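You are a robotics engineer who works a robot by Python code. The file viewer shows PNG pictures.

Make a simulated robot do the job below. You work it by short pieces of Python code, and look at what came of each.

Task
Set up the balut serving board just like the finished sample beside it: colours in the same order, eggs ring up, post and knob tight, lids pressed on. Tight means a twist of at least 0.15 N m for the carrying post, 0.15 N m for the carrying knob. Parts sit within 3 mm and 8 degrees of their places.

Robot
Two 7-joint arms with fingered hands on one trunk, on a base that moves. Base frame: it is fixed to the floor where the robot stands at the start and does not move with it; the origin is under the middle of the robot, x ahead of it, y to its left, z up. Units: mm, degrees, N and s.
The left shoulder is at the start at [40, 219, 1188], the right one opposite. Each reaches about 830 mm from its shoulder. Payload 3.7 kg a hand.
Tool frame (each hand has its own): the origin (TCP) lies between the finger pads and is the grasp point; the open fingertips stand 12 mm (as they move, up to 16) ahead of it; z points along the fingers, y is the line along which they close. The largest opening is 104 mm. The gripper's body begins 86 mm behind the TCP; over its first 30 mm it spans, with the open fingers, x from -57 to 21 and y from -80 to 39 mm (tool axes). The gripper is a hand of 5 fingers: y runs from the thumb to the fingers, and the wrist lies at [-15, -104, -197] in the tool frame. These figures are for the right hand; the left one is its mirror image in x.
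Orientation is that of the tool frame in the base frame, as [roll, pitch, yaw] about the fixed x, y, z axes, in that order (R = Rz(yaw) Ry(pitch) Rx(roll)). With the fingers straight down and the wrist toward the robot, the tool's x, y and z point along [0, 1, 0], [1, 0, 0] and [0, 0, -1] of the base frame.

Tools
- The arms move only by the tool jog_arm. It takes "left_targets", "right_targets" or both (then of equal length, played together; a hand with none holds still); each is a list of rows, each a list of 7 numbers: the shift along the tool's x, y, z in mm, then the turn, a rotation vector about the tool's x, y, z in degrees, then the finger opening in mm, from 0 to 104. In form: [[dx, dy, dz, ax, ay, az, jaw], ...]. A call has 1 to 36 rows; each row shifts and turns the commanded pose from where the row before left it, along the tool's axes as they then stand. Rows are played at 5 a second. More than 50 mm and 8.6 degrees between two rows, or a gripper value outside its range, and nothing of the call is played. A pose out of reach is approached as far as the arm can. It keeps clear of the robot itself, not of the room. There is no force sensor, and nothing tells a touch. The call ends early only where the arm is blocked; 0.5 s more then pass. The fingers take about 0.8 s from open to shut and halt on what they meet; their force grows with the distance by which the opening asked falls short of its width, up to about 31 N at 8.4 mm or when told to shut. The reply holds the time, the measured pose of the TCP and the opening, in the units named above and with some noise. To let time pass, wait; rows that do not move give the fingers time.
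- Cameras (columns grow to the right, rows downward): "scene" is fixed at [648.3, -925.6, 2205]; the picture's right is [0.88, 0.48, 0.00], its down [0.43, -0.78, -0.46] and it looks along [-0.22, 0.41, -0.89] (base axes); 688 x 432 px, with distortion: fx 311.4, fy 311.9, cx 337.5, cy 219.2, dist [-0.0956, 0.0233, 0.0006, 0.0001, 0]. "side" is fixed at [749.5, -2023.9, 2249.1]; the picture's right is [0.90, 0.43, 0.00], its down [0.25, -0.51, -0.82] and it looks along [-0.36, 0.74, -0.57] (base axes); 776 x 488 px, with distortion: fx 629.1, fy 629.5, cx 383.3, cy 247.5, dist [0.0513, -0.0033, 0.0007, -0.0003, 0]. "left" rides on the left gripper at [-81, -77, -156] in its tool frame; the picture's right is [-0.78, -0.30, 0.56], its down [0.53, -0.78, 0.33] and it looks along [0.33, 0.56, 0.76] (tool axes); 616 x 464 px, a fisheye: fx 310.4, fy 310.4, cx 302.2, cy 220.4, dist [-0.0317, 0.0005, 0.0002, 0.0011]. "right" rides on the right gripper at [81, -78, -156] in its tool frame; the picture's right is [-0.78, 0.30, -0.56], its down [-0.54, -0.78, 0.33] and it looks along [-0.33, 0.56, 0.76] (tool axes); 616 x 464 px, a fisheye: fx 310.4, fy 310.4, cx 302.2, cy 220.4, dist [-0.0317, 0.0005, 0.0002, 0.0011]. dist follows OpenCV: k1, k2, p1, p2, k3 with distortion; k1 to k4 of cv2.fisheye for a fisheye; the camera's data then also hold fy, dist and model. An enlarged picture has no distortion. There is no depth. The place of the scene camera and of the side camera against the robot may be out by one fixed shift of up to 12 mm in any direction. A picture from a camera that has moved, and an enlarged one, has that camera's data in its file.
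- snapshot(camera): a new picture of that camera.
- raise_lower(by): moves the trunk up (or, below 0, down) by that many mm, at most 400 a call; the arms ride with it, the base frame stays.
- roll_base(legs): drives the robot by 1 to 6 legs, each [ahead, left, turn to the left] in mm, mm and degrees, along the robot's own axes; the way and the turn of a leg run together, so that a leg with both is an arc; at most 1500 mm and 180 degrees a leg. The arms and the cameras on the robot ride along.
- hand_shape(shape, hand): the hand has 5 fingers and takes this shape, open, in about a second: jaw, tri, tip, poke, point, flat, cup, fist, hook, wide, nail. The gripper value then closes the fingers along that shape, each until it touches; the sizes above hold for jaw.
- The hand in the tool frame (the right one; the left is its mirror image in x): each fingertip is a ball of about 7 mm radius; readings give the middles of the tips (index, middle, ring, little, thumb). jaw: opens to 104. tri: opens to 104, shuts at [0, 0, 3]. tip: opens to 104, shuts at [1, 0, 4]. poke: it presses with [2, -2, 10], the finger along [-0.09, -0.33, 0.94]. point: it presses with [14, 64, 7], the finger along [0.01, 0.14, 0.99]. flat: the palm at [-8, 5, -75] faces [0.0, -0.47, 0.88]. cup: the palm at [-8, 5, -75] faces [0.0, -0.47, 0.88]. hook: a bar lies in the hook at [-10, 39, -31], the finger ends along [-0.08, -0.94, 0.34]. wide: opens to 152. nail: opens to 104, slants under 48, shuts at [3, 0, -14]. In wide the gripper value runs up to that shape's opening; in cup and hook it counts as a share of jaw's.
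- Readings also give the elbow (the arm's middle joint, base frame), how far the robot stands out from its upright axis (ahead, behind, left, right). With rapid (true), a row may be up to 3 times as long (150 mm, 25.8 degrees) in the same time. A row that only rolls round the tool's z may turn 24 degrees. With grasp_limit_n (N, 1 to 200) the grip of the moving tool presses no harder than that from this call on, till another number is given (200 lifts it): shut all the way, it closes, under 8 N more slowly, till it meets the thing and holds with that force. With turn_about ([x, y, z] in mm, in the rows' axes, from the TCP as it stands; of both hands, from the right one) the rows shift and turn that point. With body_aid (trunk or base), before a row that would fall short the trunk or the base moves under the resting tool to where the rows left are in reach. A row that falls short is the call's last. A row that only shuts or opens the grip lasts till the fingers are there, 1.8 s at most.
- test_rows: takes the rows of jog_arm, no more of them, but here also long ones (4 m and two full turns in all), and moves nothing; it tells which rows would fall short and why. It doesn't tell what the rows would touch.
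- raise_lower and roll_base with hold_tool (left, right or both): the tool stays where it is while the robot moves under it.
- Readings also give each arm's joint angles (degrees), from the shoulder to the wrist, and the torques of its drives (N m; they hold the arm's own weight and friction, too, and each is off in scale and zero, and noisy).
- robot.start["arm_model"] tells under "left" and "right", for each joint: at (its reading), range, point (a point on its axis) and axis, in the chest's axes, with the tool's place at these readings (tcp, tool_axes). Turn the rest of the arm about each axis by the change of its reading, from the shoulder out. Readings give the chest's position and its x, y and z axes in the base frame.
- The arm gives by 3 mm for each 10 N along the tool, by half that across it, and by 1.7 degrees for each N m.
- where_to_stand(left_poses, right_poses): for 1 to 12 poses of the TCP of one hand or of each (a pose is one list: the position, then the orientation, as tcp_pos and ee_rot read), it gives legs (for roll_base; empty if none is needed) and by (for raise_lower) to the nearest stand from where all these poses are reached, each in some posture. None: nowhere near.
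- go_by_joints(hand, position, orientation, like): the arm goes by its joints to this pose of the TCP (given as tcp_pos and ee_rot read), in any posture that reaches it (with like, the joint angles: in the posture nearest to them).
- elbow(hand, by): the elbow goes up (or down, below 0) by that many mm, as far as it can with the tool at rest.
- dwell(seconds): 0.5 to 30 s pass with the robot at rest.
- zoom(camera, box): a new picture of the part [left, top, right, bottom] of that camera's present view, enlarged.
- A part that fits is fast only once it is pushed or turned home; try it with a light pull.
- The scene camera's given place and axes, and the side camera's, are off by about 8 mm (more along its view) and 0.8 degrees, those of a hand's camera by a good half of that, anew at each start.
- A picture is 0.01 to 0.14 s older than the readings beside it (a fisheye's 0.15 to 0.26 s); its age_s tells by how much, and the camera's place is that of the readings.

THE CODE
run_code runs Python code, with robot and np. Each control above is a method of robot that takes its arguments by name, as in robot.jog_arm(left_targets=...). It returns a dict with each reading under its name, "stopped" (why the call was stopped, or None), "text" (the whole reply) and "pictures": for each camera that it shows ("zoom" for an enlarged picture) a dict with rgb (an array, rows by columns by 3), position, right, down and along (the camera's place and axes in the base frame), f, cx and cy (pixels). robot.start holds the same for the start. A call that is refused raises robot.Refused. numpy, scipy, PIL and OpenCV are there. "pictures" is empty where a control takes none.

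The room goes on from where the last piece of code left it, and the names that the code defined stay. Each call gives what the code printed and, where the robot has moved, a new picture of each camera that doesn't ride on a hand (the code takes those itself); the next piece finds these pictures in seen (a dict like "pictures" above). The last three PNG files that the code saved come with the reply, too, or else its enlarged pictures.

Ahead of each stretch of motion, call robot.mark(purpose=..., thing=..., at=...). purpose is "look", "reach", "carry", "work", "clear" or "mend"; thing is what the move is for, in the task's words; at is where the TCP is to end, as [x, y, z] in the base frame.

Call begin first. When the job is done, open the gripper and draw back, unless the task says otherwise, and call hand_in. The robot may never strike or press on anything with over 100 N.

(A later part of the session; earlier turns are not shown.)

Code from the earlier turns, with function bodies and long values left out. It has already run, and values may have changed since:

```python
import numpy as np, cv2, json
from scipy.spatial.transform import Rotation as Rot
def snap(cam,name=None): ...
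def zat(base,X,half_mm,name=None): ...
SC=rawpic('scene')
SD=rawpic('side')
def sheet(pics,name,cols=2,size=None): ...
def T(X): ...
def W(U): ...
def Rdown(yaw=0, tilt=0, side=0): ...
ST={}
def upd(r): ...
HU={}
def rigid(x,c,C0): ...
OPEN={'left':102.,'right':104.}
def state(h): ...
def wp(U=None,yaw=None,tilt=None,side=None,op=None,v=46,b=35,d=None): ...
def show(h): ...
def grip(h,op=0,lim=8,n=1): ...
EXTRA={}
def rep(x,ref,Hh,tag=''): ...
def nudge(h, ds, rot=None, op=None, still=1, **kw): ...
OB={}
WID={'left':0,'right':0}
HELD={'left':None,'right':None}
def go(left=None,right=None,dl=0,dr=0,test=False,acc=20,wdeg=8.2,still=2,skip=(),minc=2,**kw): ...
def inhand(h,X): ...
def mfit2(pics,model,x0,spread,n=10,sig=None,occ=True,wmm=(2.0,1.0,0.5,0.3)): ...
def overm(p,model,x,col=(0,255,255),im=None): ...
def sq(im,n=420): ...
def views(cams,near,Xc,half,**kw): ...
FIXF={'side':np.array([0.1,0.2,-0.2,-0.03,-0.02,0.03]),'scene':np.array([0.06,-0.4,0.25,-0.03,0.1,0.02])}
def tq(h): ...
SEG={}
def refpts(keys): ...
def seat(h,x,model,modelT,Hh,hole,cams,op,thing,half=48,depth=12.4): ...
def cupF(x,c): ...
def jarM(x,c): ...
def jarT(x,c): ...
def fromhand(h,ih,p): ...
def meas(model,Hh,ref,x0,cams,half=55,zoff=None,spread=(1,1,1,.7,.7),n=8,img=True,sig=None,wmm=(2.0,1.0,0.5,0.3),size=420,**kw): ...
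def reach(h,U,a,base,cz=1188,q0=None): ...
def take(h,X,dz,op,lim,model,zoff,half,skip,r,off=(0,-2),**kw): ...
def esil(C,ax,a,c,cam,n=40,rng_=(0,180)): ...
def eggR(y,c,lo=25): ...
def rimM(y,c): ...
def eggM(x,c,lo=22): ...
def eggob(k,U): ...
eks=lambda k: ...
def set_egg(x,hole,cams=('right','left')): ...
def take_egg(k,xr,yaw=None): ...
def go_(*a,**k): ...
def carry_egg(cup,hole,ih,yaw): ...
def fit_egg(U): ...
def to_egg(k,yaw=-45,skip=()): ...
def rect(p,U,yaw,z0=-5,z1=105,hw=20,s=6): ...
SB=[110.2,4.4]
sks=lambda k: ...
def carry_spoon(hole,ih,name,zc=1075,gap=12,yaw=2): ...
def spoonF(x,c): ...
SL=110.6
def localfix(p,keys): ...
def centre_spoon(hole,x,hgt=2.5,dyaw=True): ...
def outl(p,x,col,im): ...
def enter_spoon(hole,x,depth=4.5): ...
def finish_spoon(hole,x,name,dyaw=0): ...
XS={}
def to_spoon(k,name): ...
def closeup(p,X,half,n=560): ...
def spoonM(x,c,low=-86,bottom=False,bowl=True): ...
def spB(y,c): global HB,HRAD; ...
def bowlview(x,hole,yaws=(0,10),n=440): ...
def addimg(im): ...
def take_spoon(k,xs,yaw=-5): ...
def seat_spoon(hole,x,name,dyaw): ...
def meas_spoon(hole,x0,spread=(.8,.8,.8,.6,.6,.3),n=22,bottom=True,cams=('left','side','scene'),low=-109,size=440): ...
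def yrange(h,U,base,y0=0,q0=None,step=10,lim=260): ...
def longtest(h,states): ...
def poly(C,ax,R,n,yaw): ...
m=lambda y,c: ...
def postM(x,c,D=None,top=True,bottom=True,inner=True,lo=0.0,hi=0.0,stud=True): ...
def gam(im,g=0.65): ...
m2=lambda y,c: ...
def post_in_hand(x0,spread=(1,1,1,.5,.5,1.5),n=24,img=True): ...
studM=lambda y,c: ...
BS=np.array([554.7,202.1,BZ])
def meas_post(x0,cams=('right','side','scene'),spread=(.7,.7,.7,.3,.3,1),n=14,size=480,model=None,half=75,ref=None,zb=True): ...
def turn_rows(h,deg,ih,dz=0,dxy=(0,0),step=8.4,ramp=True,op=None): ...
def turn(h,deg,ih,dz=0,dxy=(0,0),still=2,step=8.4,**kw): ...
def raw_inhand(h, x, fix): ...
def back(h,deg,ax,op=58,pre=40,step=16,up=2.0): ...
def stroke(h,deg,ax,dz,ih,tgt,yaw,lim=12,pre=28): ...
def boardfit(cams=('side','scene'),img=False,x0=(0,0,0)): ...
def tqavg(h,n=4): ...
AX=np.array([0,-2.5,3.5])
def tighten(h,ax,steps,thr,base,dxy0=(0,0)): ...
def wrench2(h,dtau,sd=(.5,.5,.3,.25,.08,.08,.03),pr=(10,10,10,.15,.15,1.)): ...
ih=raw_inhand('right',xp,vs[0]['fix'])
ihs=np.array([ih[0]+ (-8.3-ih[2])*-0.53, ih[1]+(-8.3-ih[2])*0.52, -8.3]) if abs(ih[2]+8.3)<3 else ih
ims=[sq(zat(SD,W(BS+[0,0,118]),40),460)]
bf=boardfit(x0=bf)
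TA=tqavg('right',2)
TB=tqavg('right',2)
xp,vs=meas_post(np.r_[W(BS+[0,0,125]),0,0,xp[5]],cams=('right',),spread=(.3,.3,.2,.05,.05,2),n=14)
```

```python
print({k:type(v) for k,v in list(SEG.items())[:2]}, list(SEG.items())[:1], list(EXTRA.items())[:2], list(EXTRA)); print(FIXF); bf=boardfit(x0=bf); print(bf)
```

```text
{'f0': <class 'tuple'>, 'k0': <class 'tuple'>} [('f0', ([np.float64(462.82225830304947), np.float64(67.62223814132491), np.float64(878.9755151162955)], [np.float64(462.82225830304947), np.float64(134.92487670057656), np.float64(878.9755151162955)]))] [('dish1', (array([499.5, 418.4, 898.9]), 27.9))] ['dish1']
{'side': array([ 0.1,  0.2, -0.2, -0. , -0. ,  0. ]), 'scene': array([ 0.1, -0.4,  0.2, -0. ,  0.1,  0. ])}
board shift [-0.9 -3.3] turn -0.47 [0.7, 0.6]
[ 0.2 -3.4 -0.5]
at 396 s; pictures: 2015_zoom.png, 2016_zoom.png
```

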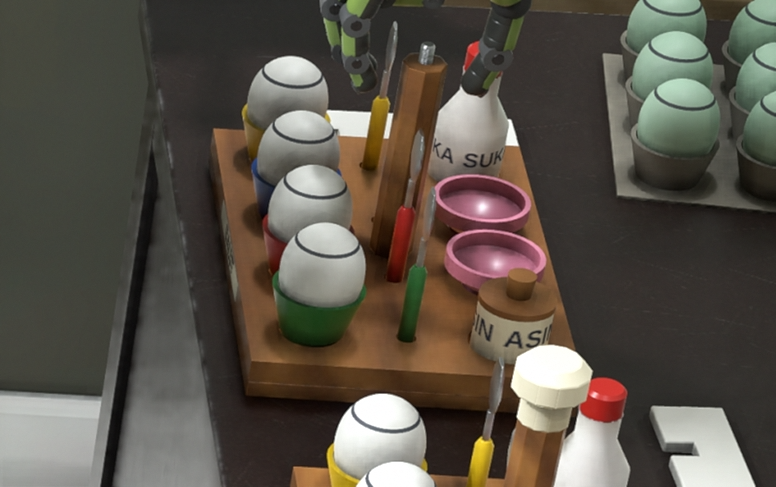

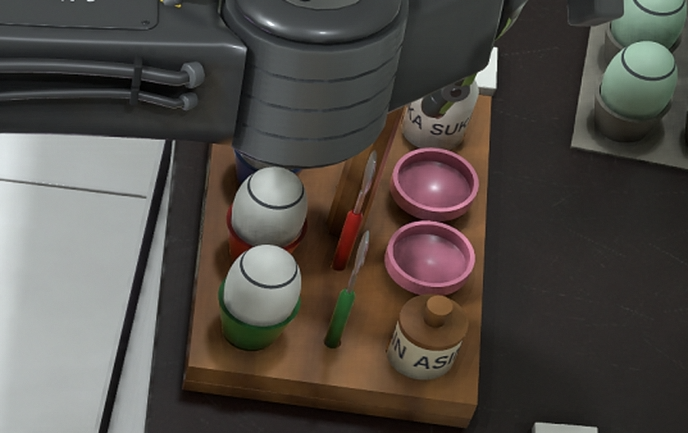

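```python
BOARDOBS=[k for k in OB if np.hypot(OB[k][0]-555,OB[k][1]-202)<135]
BMOVE=np.zeros(3)
def move_board(d,ang_):
    global BS,BMOVE
    C=BS.copy(); Rz=Rot.from_euler('z',ang_,degrees=True).as_matrix(); f=lambda U:Rz@(np.array(U,float)-C)+C+[d[0],d[1],0]
    for k in SEG: SEG[k]=(f(SEG[k][0]),f(SEG[k][1]))
    for k in EXTRA: EXTRA[k]=(W(f(T(EXTRA[k][0]))),EXTRA[k][1])
    for k in HU: HU[k]=f(HU[k])
    for k in BOARDOBS: u=f([OB[k][0],OB[k][1],0]); OB[k]=(u[0],u[1],OB[k][2],OB[k][3])
    BS=f(BS); BMOVE=BMOVE+[d[0],d[1],ang_]
move_board(T([bf[0],bf[1],0])[:2]+[0.2,0.1],bf[2]); bf=boardfit()
robot.mark(purpose='reach',thing='carrying post',at=W(BS+[0,0,116]).tolist())
BL=[]
def roll(h,degs,ax,ops,still=1):
    rows=[[0,0,0,0,0,float(a),float(o)] for a,o in zip(degs,ops)]; rows+=[[0,0,0,0,0,0,rows[-1][6]]]*still
    upd(robot.jog_arm(**{h+'_targets':rows},turn_about=[float(a) for a in ax])); OPEN[h]=rows[-1][6]; show(h); BL.append((h,np.array(ST[h+'_joint angles']),tq(h),state(h))); print('  ',tq(h).tolist())
ax=[1.0,-2.6,0]
roll('right',[-8]+[-16.6]*8+[-8.2],ax,[58]*10,still=0)
roll('right',[-12.5,-12.5],ax,[52,46],still=0)
roll('right',[-12.5,-12.5],ax,[42,40],still=2)
xp,vs=meas_post(np.r_[W(BS+[0,0,125]),0,0,17],spread=(.4,.4,.3,.1,.1,2),n=14); ih=raw_inhand('right',xp,vs[0]['fix']); print(ih)
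```

```text
board shift [-0.3  0.2] turn -0.02 [0.73, 0.73]
right U [555.6, 196.7, 994.9] ang [-36.17, -0.0, -0.0] open 56.1 q [108, 4, -108, 102, -104, 95, -48]
   [14.12, 1.12, 5.48, -0.98, -0.43, 0.47, -0.09]
right U [558.2, 196.9, 993.9] ang [-11.07, 0.2, 0.0] open 42.3 q [109, 12, -109, 111, -114, 82, -66]
   [14.21, 0.57, 5.61, -1.0, -0.6, 0.31, 0.02]
right U [558.7, 198.7, 993.0] ang [13.83, -0.1, 0.1] open 39.6 q [109, 20, -110, 115, -119, 66, -89]
   [13.78, 1.04, 5.85, -0.48, -0.64, 0.02, -0.03]
[0.73, 0.5, 0.44, 0.43] yaw 17.1 top [-0.53, -0.03, 124.98] tilt [-0.25, 0.0] foot [0.02, -0.04, -0.02]
[  2.4  -5.2 -10.7]
at 401 s; pictures: scene, side, a.png
```

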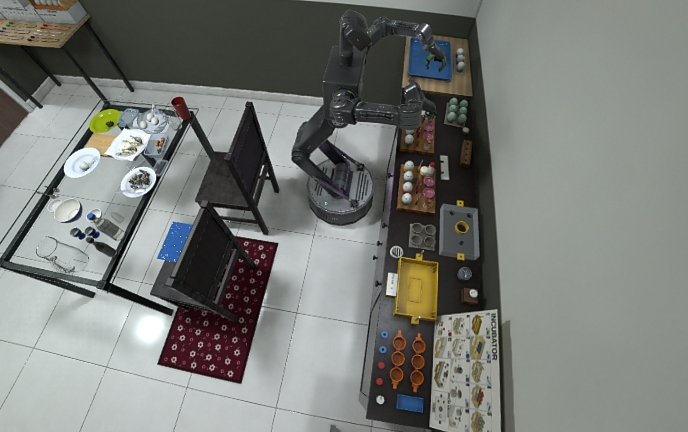

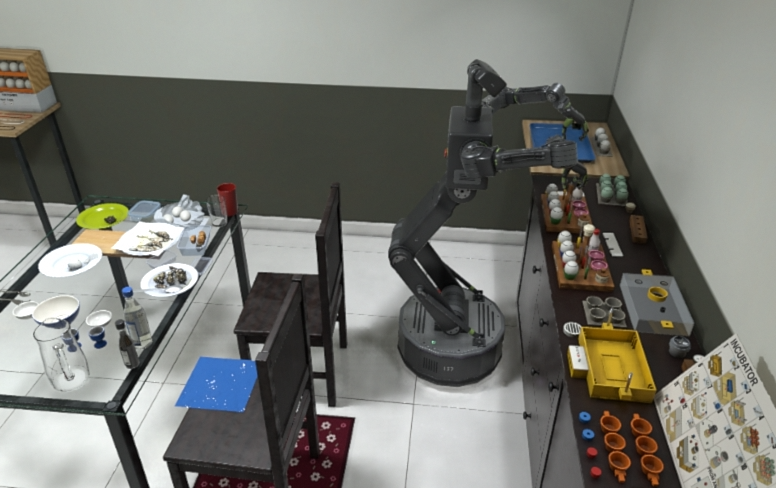

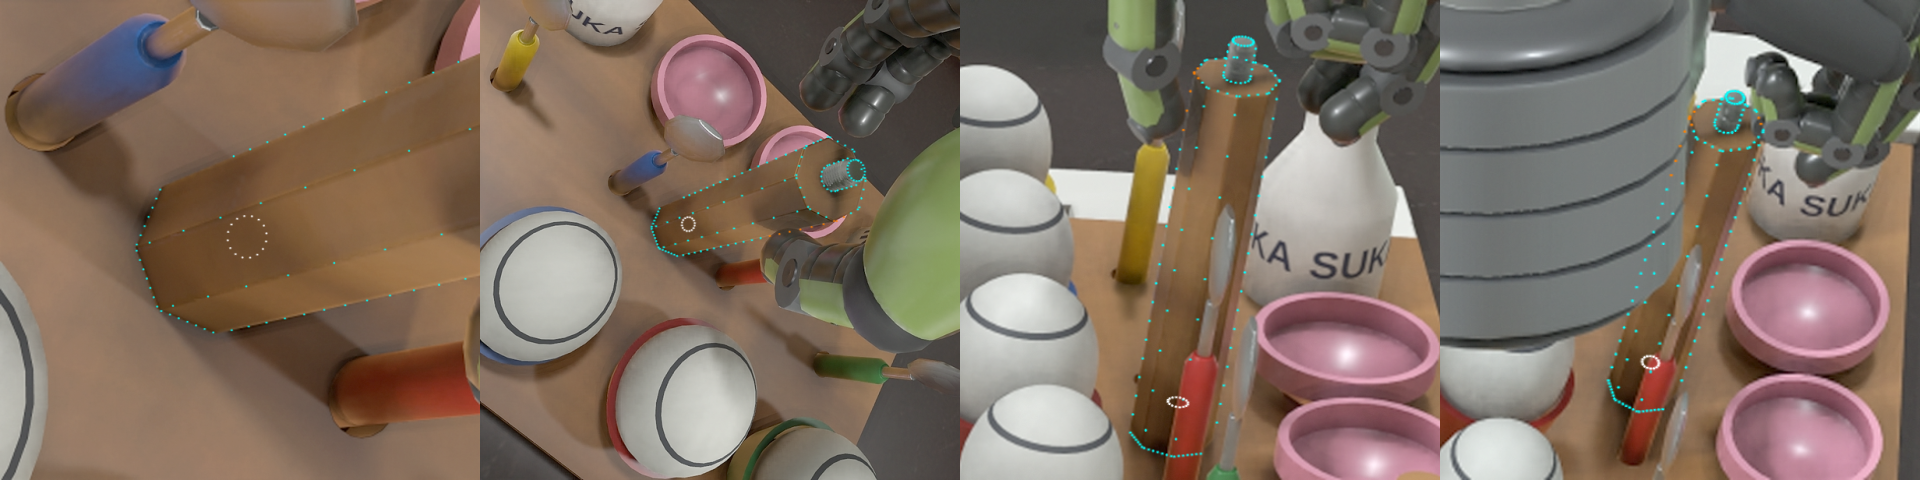

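```python
robot.mark(purpose='work',thing='carrying post',at=W(BS+[0,0,116]).tolist())
def base_tq(h,yaw):
    B=sorted([(b[3][3],b[2]) for b in BL if b[0]==h][-3:],key=lambda a:a[0]); t=np.array([np.interp(yaw,[b[0] for b in B],[b[1][j] for b in B]) for j in range(7)]); t[6]=-0.025; return t
def rd(h,tag=''):
    s=state(h); w=wrench2(h,tq(h)-base_tq(h,s[3]))[0]; print(tag,'yaw',round(s[3],1),'t7',tq(h)[6],'w',np.round(w,2).tolist(),ST[h+'_opening'],[ST[h+'_fingertips'][i][:2] for i in(0,1,4)]); return np.array(w)
stroke('right',0,AX,0,ih,(0,-2.4,-9.5),14,lim=11,pre=32); grip('right',0,11,n=1)
w=rd('right'); AX=np.array([0,-2.4,3.5]); tot=0
for a in(8,8,8):
    s=state('right'); d=Rdown(*s[3:6])@np.r_[-np.clip(w[:2]/6,-1,1)*(np.abs(w[:2])>1.5),0]
    upd(robot.jog_arm(right_targets=turn_rows('right',a,AX,dxy=d[:2],ramp=False)+[[0,0,0,0,0,0,0]])); tot+=a; w=rd('right',tot)
print(ST['right_joint angles'])
```

```text
grip 18.0 [[9.2, 13.3, 4.4], [-7.9, 15.1, 4.5], [-0.6, -18.6, 2.7]]
right U [555.1, 199.9, 995.6] ang [13.63, -0.2, 0.2] open 18.0 q [109, 20, -110, 116, -118, 67, -88]
  tips [9.2, 13.3, 4.4] [-7.9, 15.1, 4.5] [-0.6, -18.6, 2.7]
 yaw 13.6 t7 -0.05 w [0.3, 0.3, 0.07, 0.04, -0.07, 0.01] 18.0 [[9.2, 13.3], [-7.9, 15.1], [-0.6, -18.6]]
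8 yaw 5.8 t7 -0.08 w [-1.14, 0.64, 1.23, 0.07, -0.04, 0.02] 17.4 [[9.2, 13.3], [-9.5, 14.4], [-1.1, -19.3]]
16 yaw -2.0 t7 0.01 w [-3.33, -0.96, -0.9, -0.02, 0.08, 0.13] 16.2 [[8.6, 12.1], [-9.5, 14.4], [-2.1, -18.5]]
24 yaw -9.8 t7 -0.06 w [-1.02, 0.23, -0.08, 0.1, 0.04, -0.03] 17.1 [[8.6, 13.0], [-8.7, 13.6], [1.4, -18.3]]
[109.7, 11.8, -109.3, 111.6, -113.1, 81.5, -66.6]
at 406 s; pictures: scene, side
```

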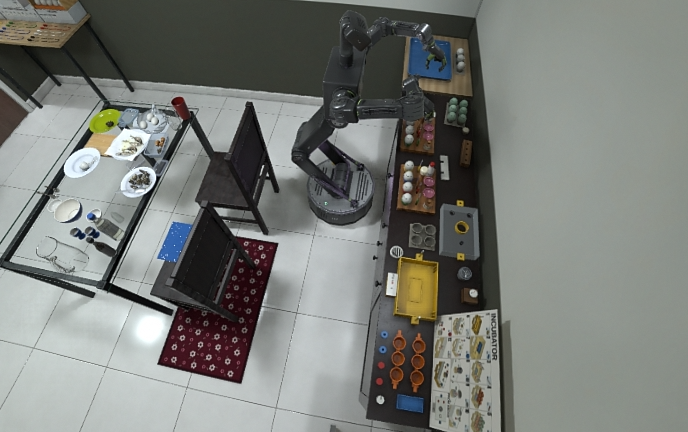

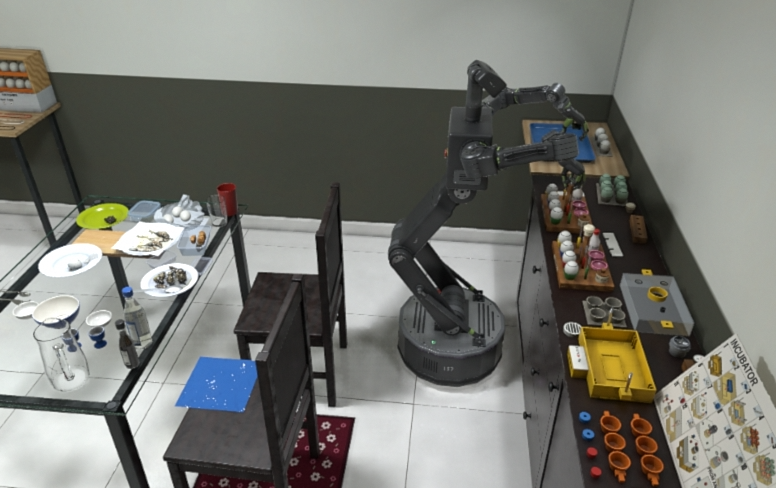

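```python
xp,vs=meas_post(np.r_[W(BS+[0,0,125]),0,0,8],spread=(.3,.3,.3,.1,.1,9),n=24); print(raw_inhand('right',xp,vs[0]['fix']),(xp[5]-state('right')[3]+22.5)%45-22.5)
sheet([sq(gam(zat(snap('right'),W(BS+[0,0,120]),36)),600),sq(gam(zat(SD,W(BS+[0,0,118]),30)),600),sq(gam(zat(SD,W(BS+[0,0,3]),25)),600)],'b.png',cols=3)
```

```text
[0.74, 0.52, 0.35, 0.42] yaw 16.0 top [-0.46, -0.16, 124.97] tilt [-0.2, -0.02] foot [-0.03, -0.11, -0.03]
[ 2.2 -0.5 -7.4] -19.197949669633147
at 406 s; pictures: a.png, b.png
```

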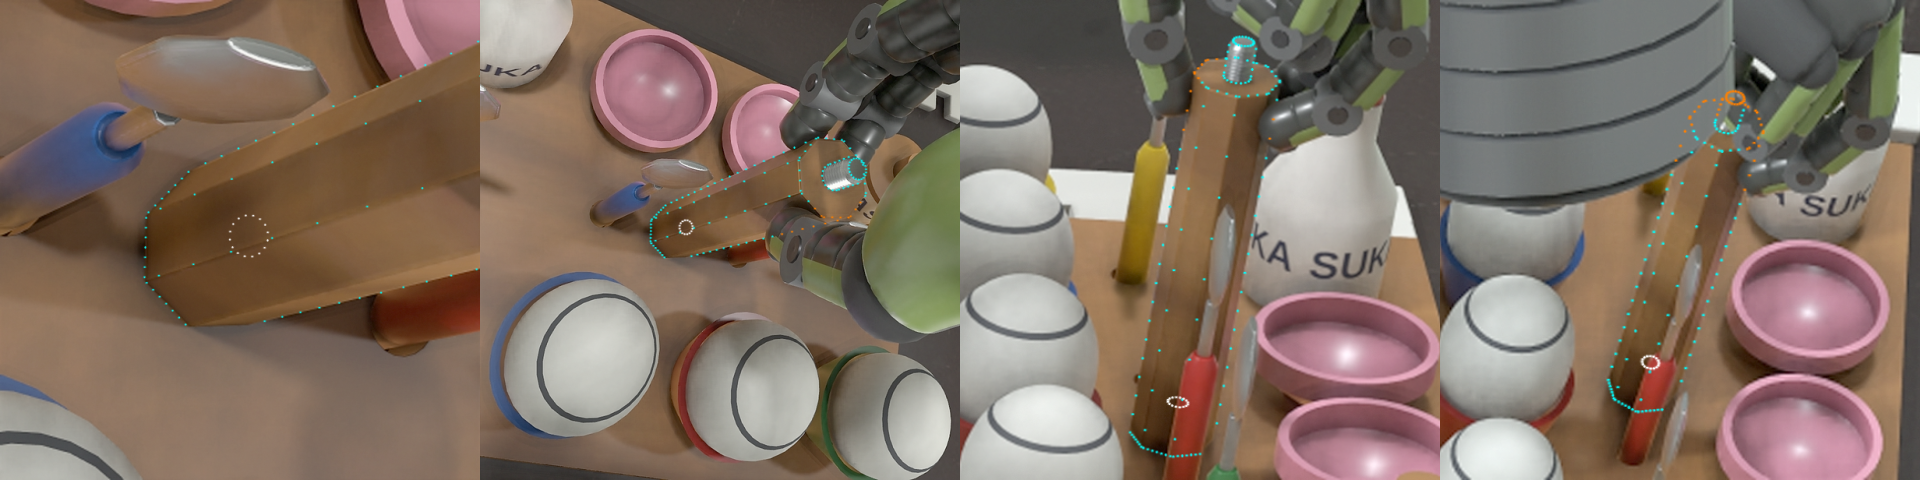

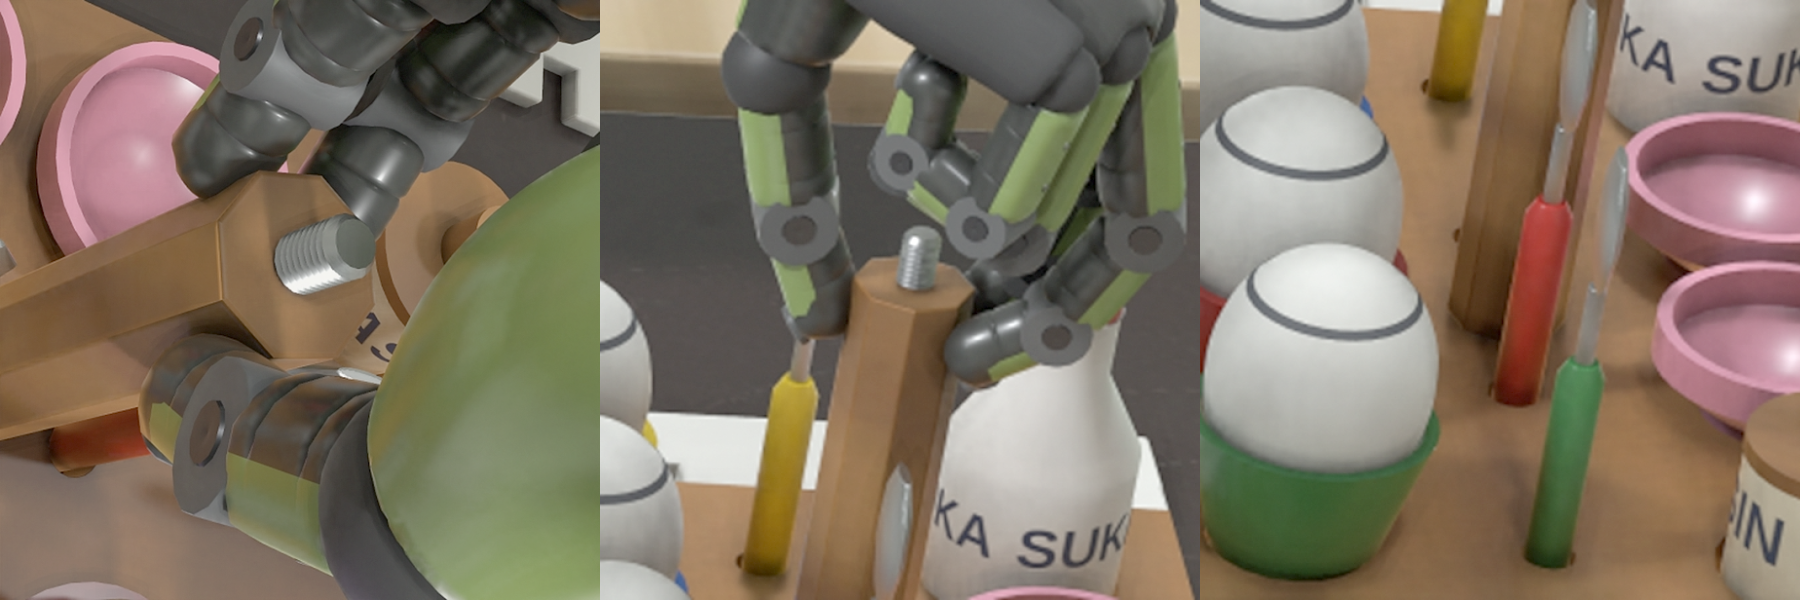

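```python
def base_tq(h,yaw):
    B=[b for b in BL if b[0]==h][-3:]; Y=np.array([b[3][3] for b in B]); t=np.array([np.polyval(np.polyfit(Y,[b[2][j] for b in B],1),yaw) for j in range(7)]); t[6]=-0.025; return t
grip('right',0,22,n=1); w=rd('right'); WL=[]
for a in(8,8,6,5,5,5,5):
    s=state('right'); d=Rdown(*s[3:6])@np.r_[-np.clip(w[:2]/7,-1,1)*(np.abs(w[:2])>1.5),0]
    upd(robot.jog_arm(right_targets=turn_rows('right',a,AX,dxy=d[:2],ramp=False))); tot+=a; w=rd('right',tot); WL.append((tot,w,tq('right')))
    if w[5]>0.27: break
print(ST['right_joint angles'])
```

```text
right U [554.6, 199.9, 995.4] ang [-9.77, -0.0, 0.1] open 15.3 q [110, 12, -109, 112, -113, 82, -66]
  tips [8.6, 13.0, 4.0] [-8.7, 13.6, 4.5] [2.3, -17.6, 1.9]
 yaw -9.8 t7 0.0 w [-1.59, -0.35, -2.18, -0.05, 0.04, 0.05] 15.3 [[8.6, 13.0], [-8.7, 13.6], [2.3, -17.6]]
32 yaw -18.0 t7 0.07 w [-3.55, 0.63, -1.56, -0.03, 0.13, 0.15] 14.9 [[9.4, 12.1], [-10.4, 15.0], [-1.6, -16.9]]
40 yaw -25.5 t7 0.06 w [-3.64, 1.02, -0.12, -0.03, 0.06, 0.2] 14.9 [[8.8, 10.3], [-10.4, 15.0], [-3.4, -16.7]]
46 yaw -31.8 t7 0.04 w [-4.4, 0.13, -2.13, -0.0, 0.16, 0.12] 15.0 [[9.4, 10.3], [-8.3, 16.2], [-1.4, -16.3]]
51 yaw -36.6 t7 -0.02 w [-5.37, 1.53, -0.85, 0.11, 0.1, 0.14] 15.0 [[9.4, 10.3], [-7.0, 17.6], [-1.4, -16.3]]
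56 yaw -42.3 t7 -0.22 w [-5.86, -5.97, -0.06, -0.01, 0.01, 0.09] 10.6 [[8.2, 5.7], [-6.6, 9.6], [10.6, -3.2]]
61 yaw -47.3 t7 -0.19 w [-4.92, -8.07, 2.29, 0.02, 0.08, 0.09] 5.3 [[8.6, 5.5], [-8.7, 6.7], [7.9, -2.4]]
66 yaw -52.2 t7 -0.25 w [-4.5, -8.64, 2.08, 0.01, 0.03, 0.04] 2.2 [[7.0, 6.3], [-6.8, 7.0], [8.1, -0.8]]
[106.9, -0.2, -107.3, 93.4, -96.9, 101.9, -38.0]
at 411 s; pictures: scene, side
```

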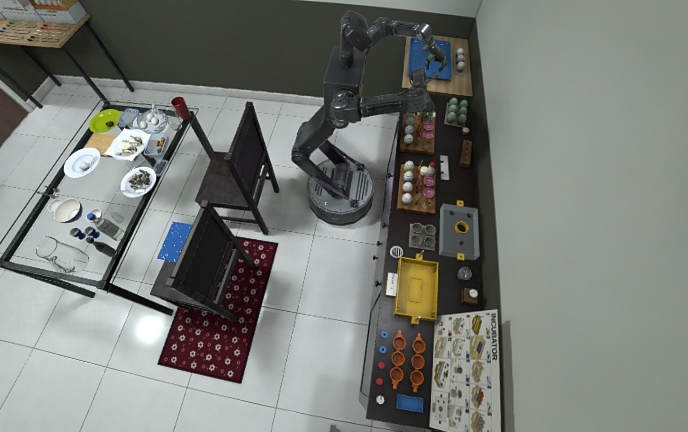

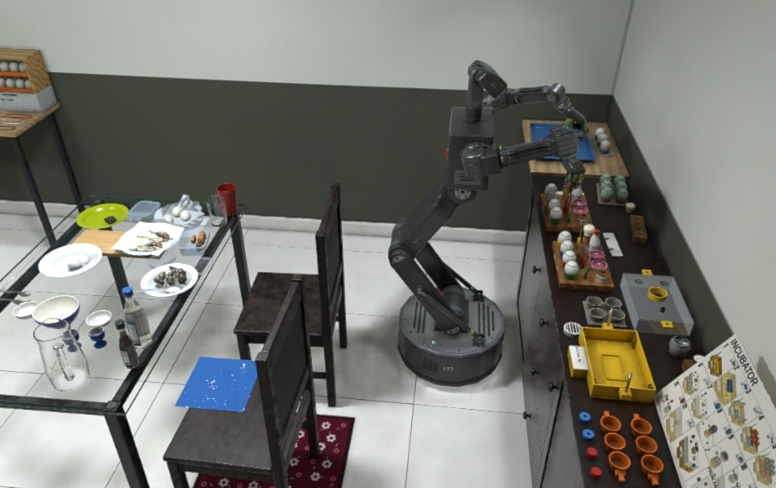

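```python
bf=boardfit(img=True)
sheet([sq(gam(zat(snap('right'),W(BS+[0,0,110]),50)),600),sq(gam(zat(SD,W(BS+[0,0,110]),45)),600),sq(gam(zat(SC,W(BS+[0,0,90]),60)),600)],'a.png',cols=3); print(ST['right_fingertips'],state('right'))
```

```text
board shift [-2.   2.4] turn -0.05 [0.38, 0.3]
[[7.0, 6.3, 4.2], [-6.8, 7.0, 2.6], [-25.1, -4.3, -65.0], [-36.7, -5.6, -70.0], [8.1, -0.8, -0.2]] [562.3 197.6 997.  -52.2   0.4   0.1   0. ]
at 412 s; pictures: b.png, a.png
```

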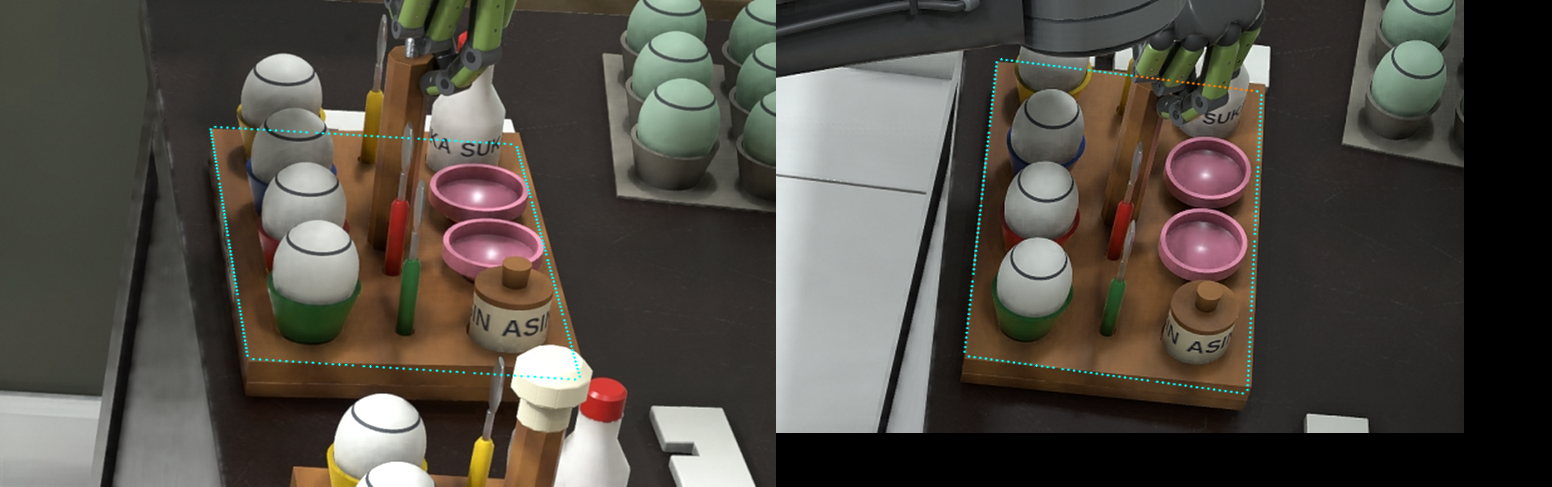

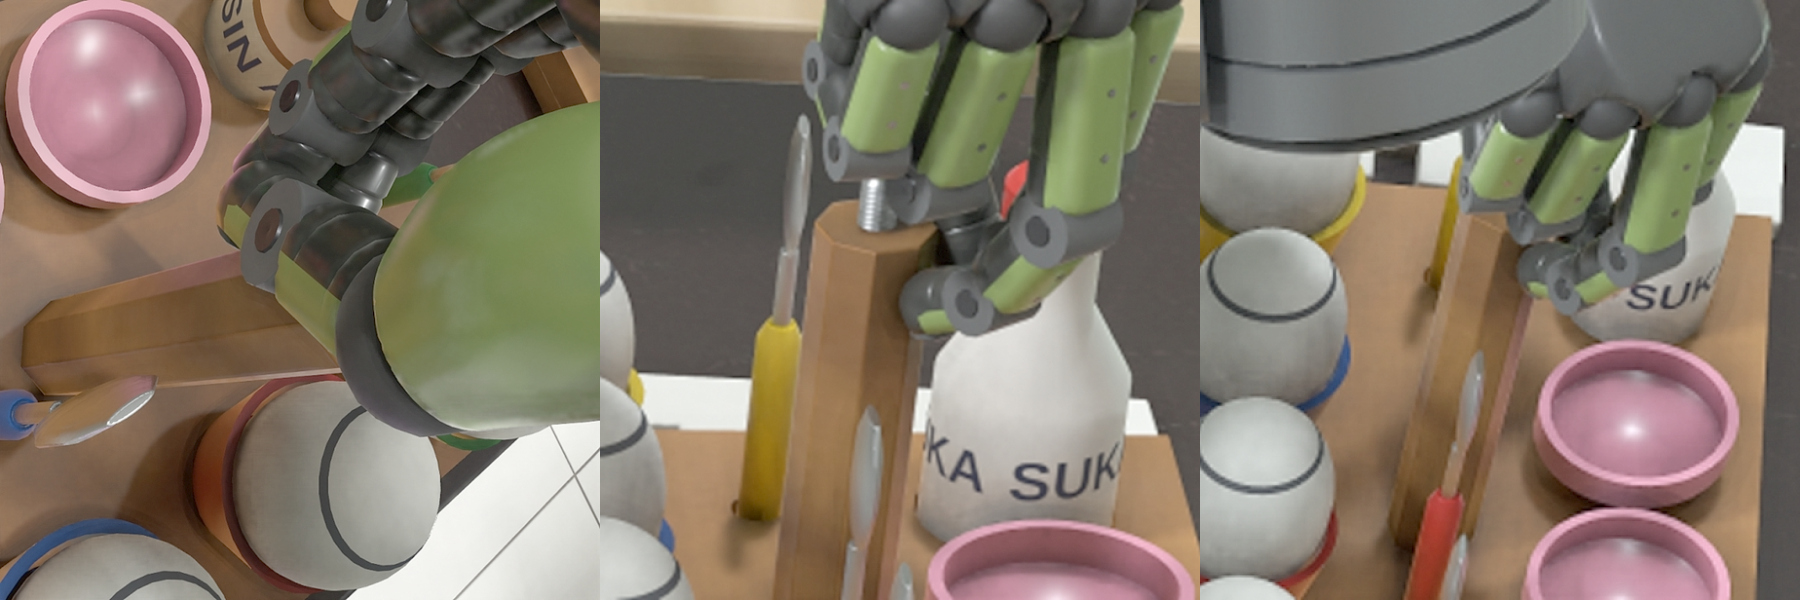

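```python
def boardfit6(x0=np.zeros(6),spread=(2,2,2,1,1,.5),n=24):
    c=refpts(sorted(SEG)); C0=W(BS); vs_=views(('side','scene'),BS,C0+[0,0,20],150); mdl=lambda y,cm:rigid(y,c,C0)
    x,sc,Q=mfit2(vs_,mdl,x0,list(spread),n=n,sig=np.array([10,10,10,5,5,5.]),wmm=(5,2.5,1.2,.6)); print('board shift',np.round(T(x[:3]),2),'rot',np.round(T(x[3:]),2),Q)
    top=rigid(x,(W(BS+[0,0,115])[None],np.eye(3)[:1]),C0)[0][0]; print('post at finger height',np.round(T(top),1),'in hand',np.round(inhand('right',top),1))
    sheet([overm(v,mdl,x) for v in vs_],'b.png'); return x
b6=boardfit6(np.r_[W([-1,0,4]),W([0,-2.5,0])])
```

```text
board shift [-2.   0.1  4.4] rot [ 0.  -3.1 -0.1] [0.75, 0.63]
post at finger height [545.8 199.  998.2] in hand [-12.2 -11.2  -1.3]
at 412 s; pictures: b.png
```

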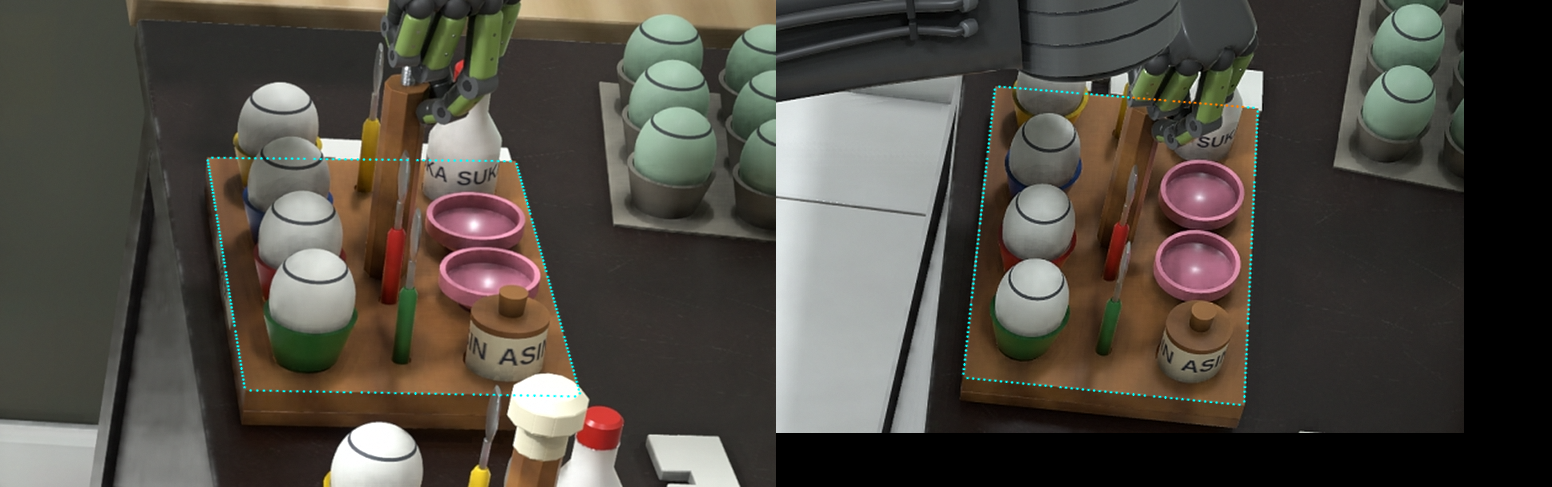

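```python
robot.mark(purpose='mend',thing='serving board',at=W(state('right')[:3]+[16,0,-4]).tolist())
nudge('right',[[1.3,0,-0.6]]*7+[[1.3,0,0]]*3+[[2,0,0]]*2,still=1); rd('right')
b6=boardfit6()
```

```text
right U [574.9, 200.1, 991.6] ang [-52.07, 0.4, -0.1] open 0.8 q [106, -1, -108, 90, -98, 101, -40]
 yaw -52.1 t7 -0.02 w [-0.28, -0.88, 1.38, 0.06, 0.2, -0.11] 0.8 [[4.9, 0.8], [-10.0, 4.6], [-2.4, 9.9]]
board shift [-0.4  0.5 -0.2] rot [ 0. -0. -0.] [0.75, 0.79]
post at finger height [553.6 199.3 993.7] in hand [-17.3 -12.5  -2.2]
at 415 s; pictures: scene, side, b.png
```

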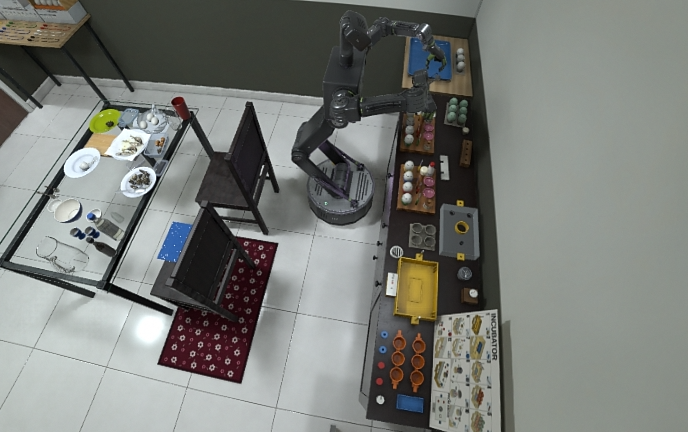

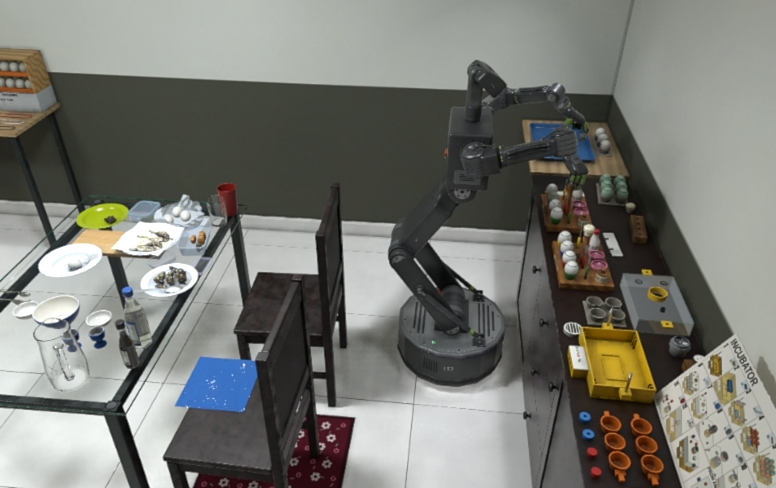

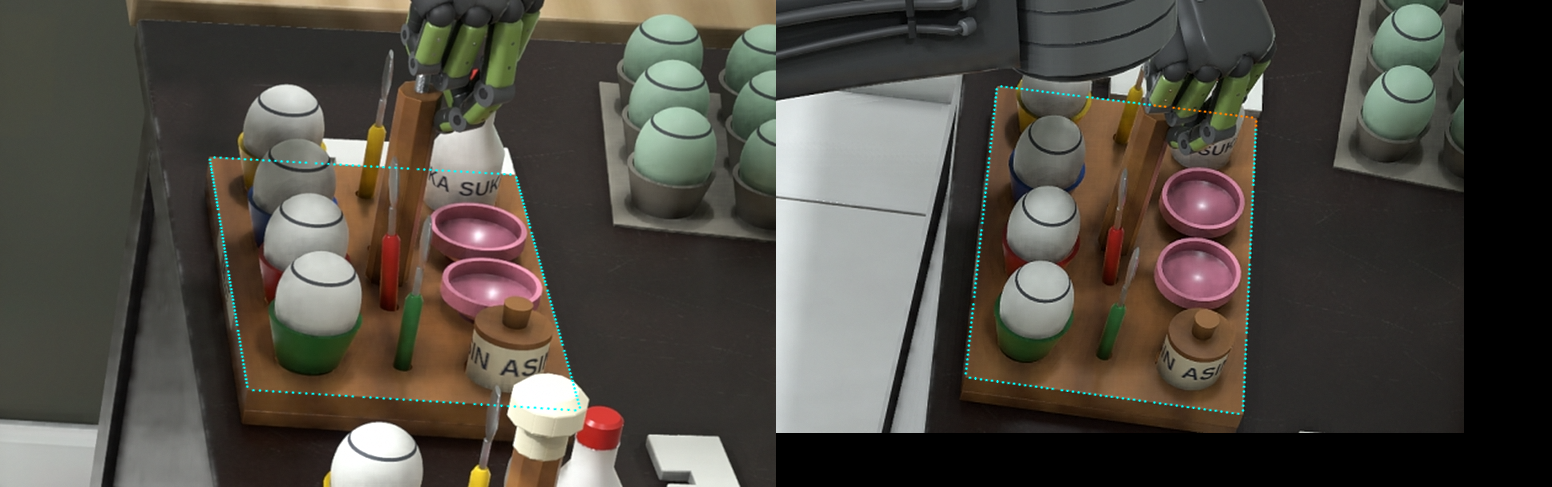

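```python
robot.mark(purpose='clear',thing='carrying post',at=W([575,200,1055]).tolist())
go(right=[wp(d=[4,0,14],v=12,b=6),wp([578,200,1045],v=22,b=8),wp([575,200,1058],op=40,v=22)],skip=tuple(OB))
print(ST['right_fingertips'])
b=snap('right')
sheet([gam(zat(b,W(BS+[0,0,50]),110)),gam(zat(SD,W(BS+[0,0,50]),110)),gam(zat(SC,W(BS+[0,0,50]),110))],'a.png',cols=2)
```

```text
right U [575.7, 199.6, 1057.5] ang [-52.07, 0.4, -0.1] open 39.7 q [114, 0, -105, 89, -92, 104, -45]
  off by [0.7, -0.4, -0.5, 0.0, 0.0, 0.0]
[[9.1, 26.5, 4.5], [-9.0, 27.4, 3.9], [-25.6, -7.5, -55.7], [-36.5, -8.1, -61.9], [0.0, -28.0, 3.5]]
at 417 s; pictures: scene, side, a.png
```

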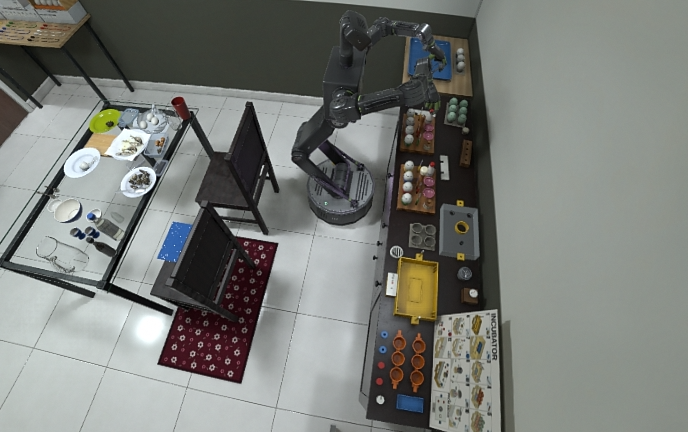

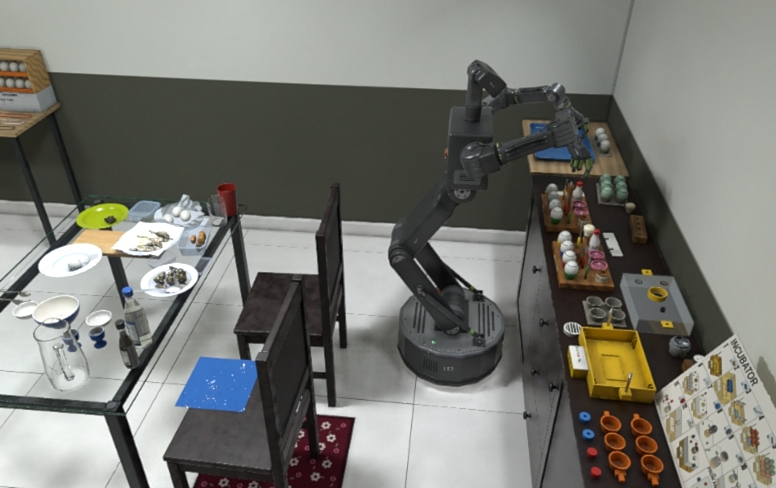

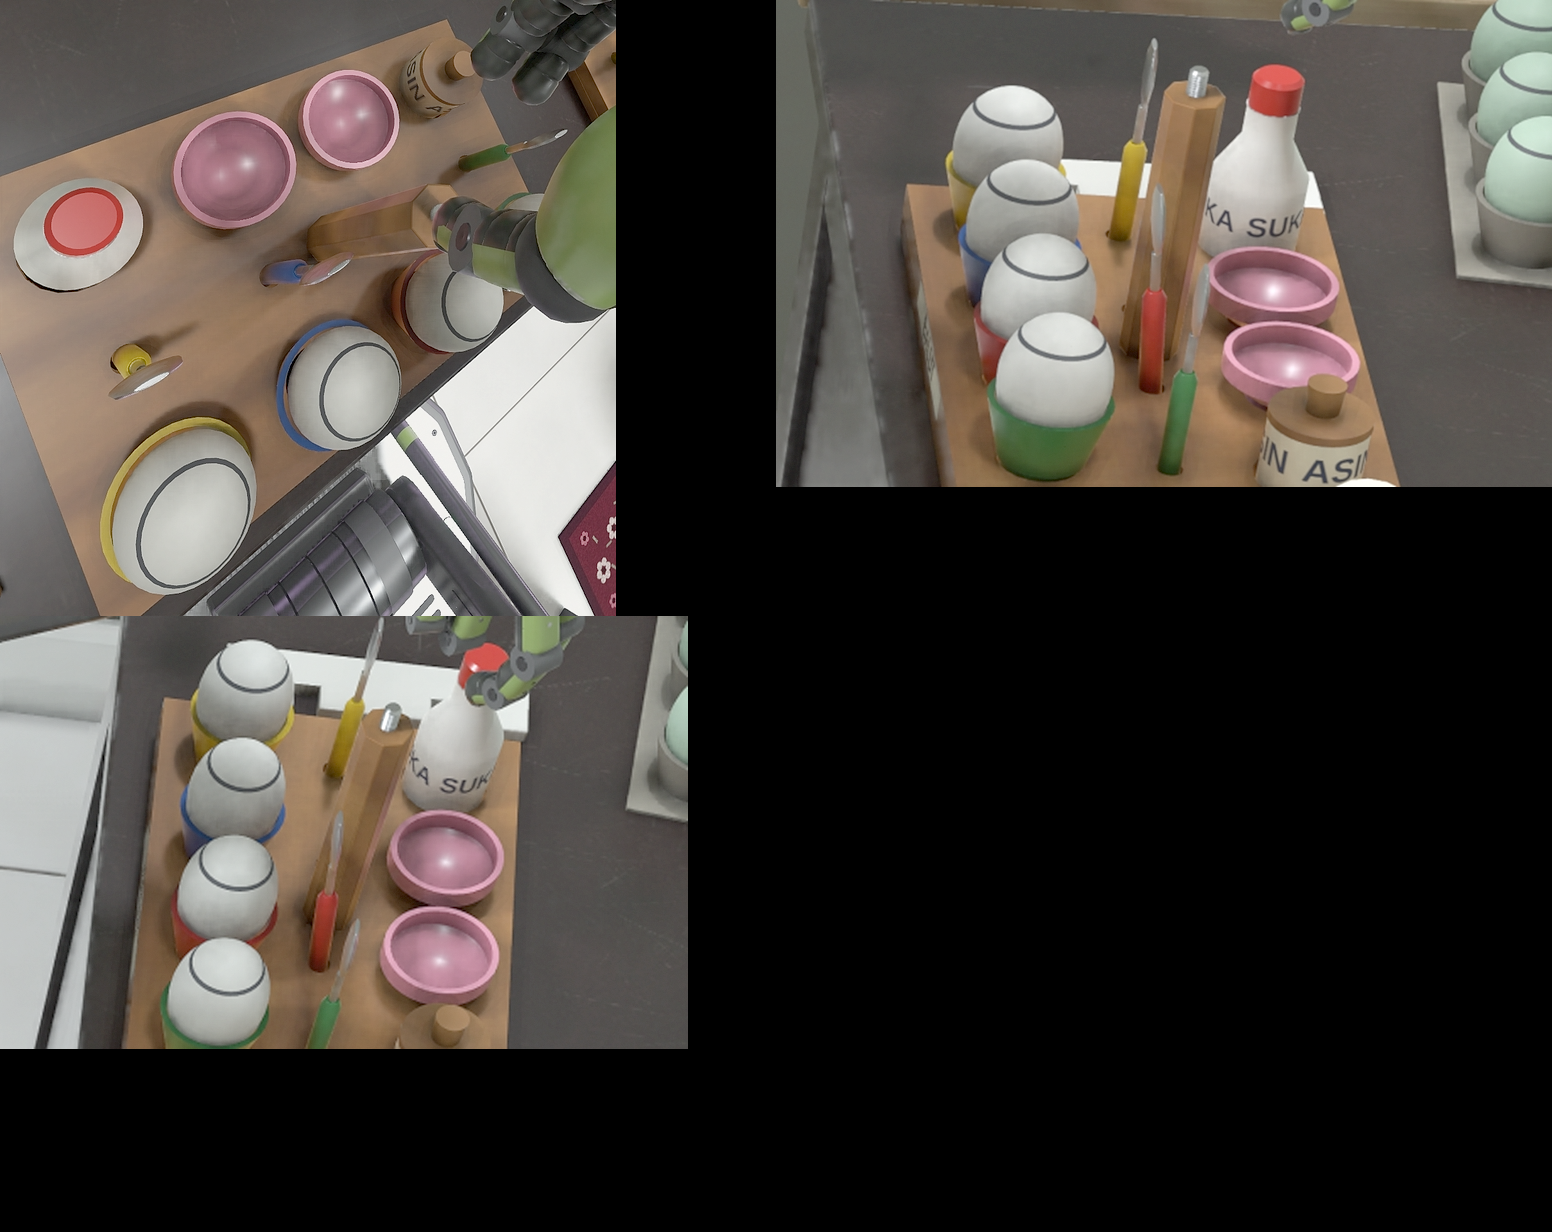

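```python
bf=boardfit(); move_board(T([bf[0],bf[1],0])[:2]+[0.2,0.0],bf[2]); print(BS)
print(SL,SB)
def fit_spoon(hole,cams,t0=(0,0),n=30,size=330):
    ref=HU[hole]; F0=W(ref-[0,0,12.5]); vs=views(cams,ref,W(ref+[0,0,42]),56,verbose=False)
    def tox(y):
        ax=np.array([np.tan(np.radians(y[3])),np.tan(np.radians(y[4])),1.]); return np.r_[F0+y[:3]+ax/np.linalg.norm(ax)*SL,y[3],y[4],0]
    m=lambda y,c:spoonM(tox(y),c,low=-92,bottom=False,bowl=False)
    y,sc,Q=mfit2(vs,m,np.r_[0,0,0,W([t0[0],t0[1],0])[:2]],[.5,.5,.4,1.5,1.5],n=n,sig=np.array([.8,.8,.8,6,6]),wmm=(2,1,.5,.3)); x=tox(y); rep(x[:5],ref,SL,hole+str(Q))
    return x,[sq(overm(v,m,y,im=np.ascontiguousarray(gam(v,.75))),size) for v in vs]
ims=[]
for hole,cams,t0 in(('S1',('right','side','scene'),(0,0)),('S2',('right',),(0,0)),('S3',('side','scene'),(-4.5,0)),('S4',('right','side','scene'),(0,0))):
    XS[hole],im=fit_spoon(hole,cams,t0); ims+=im
sheet(ims,'a.png',cols=5)
```

```text
board shift [-0.5  0.3] turn -0.02 [0.75, 0.8]
[553.7 199.2 879. ]
110.6 [110.6, 4.85]
S1[0.89, 0.59, 0.49] top [0.36, -0.79, 98.15] tilt [-0.33, -0.19] foot [0.98, -0.42, -12.45]
S2[0.9] top [0.42, -0.4, 98.09] tilt [-0.17, -0.05] foot [0.75, -0.3, -12.51]
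S3[0.77, 0.59] top [-11.95, -0.86, 97.63] tilt [-6.48, -0.39] foot [0.52, -0.13, -12.26]
S4[0.73, 0.63, 0.65] top [-0.42, -1.67, 98.43] tilt [0.11, -0.98] foot [-0.63, 0.22, -12.16]
at 417 s; pictures: a.png
```

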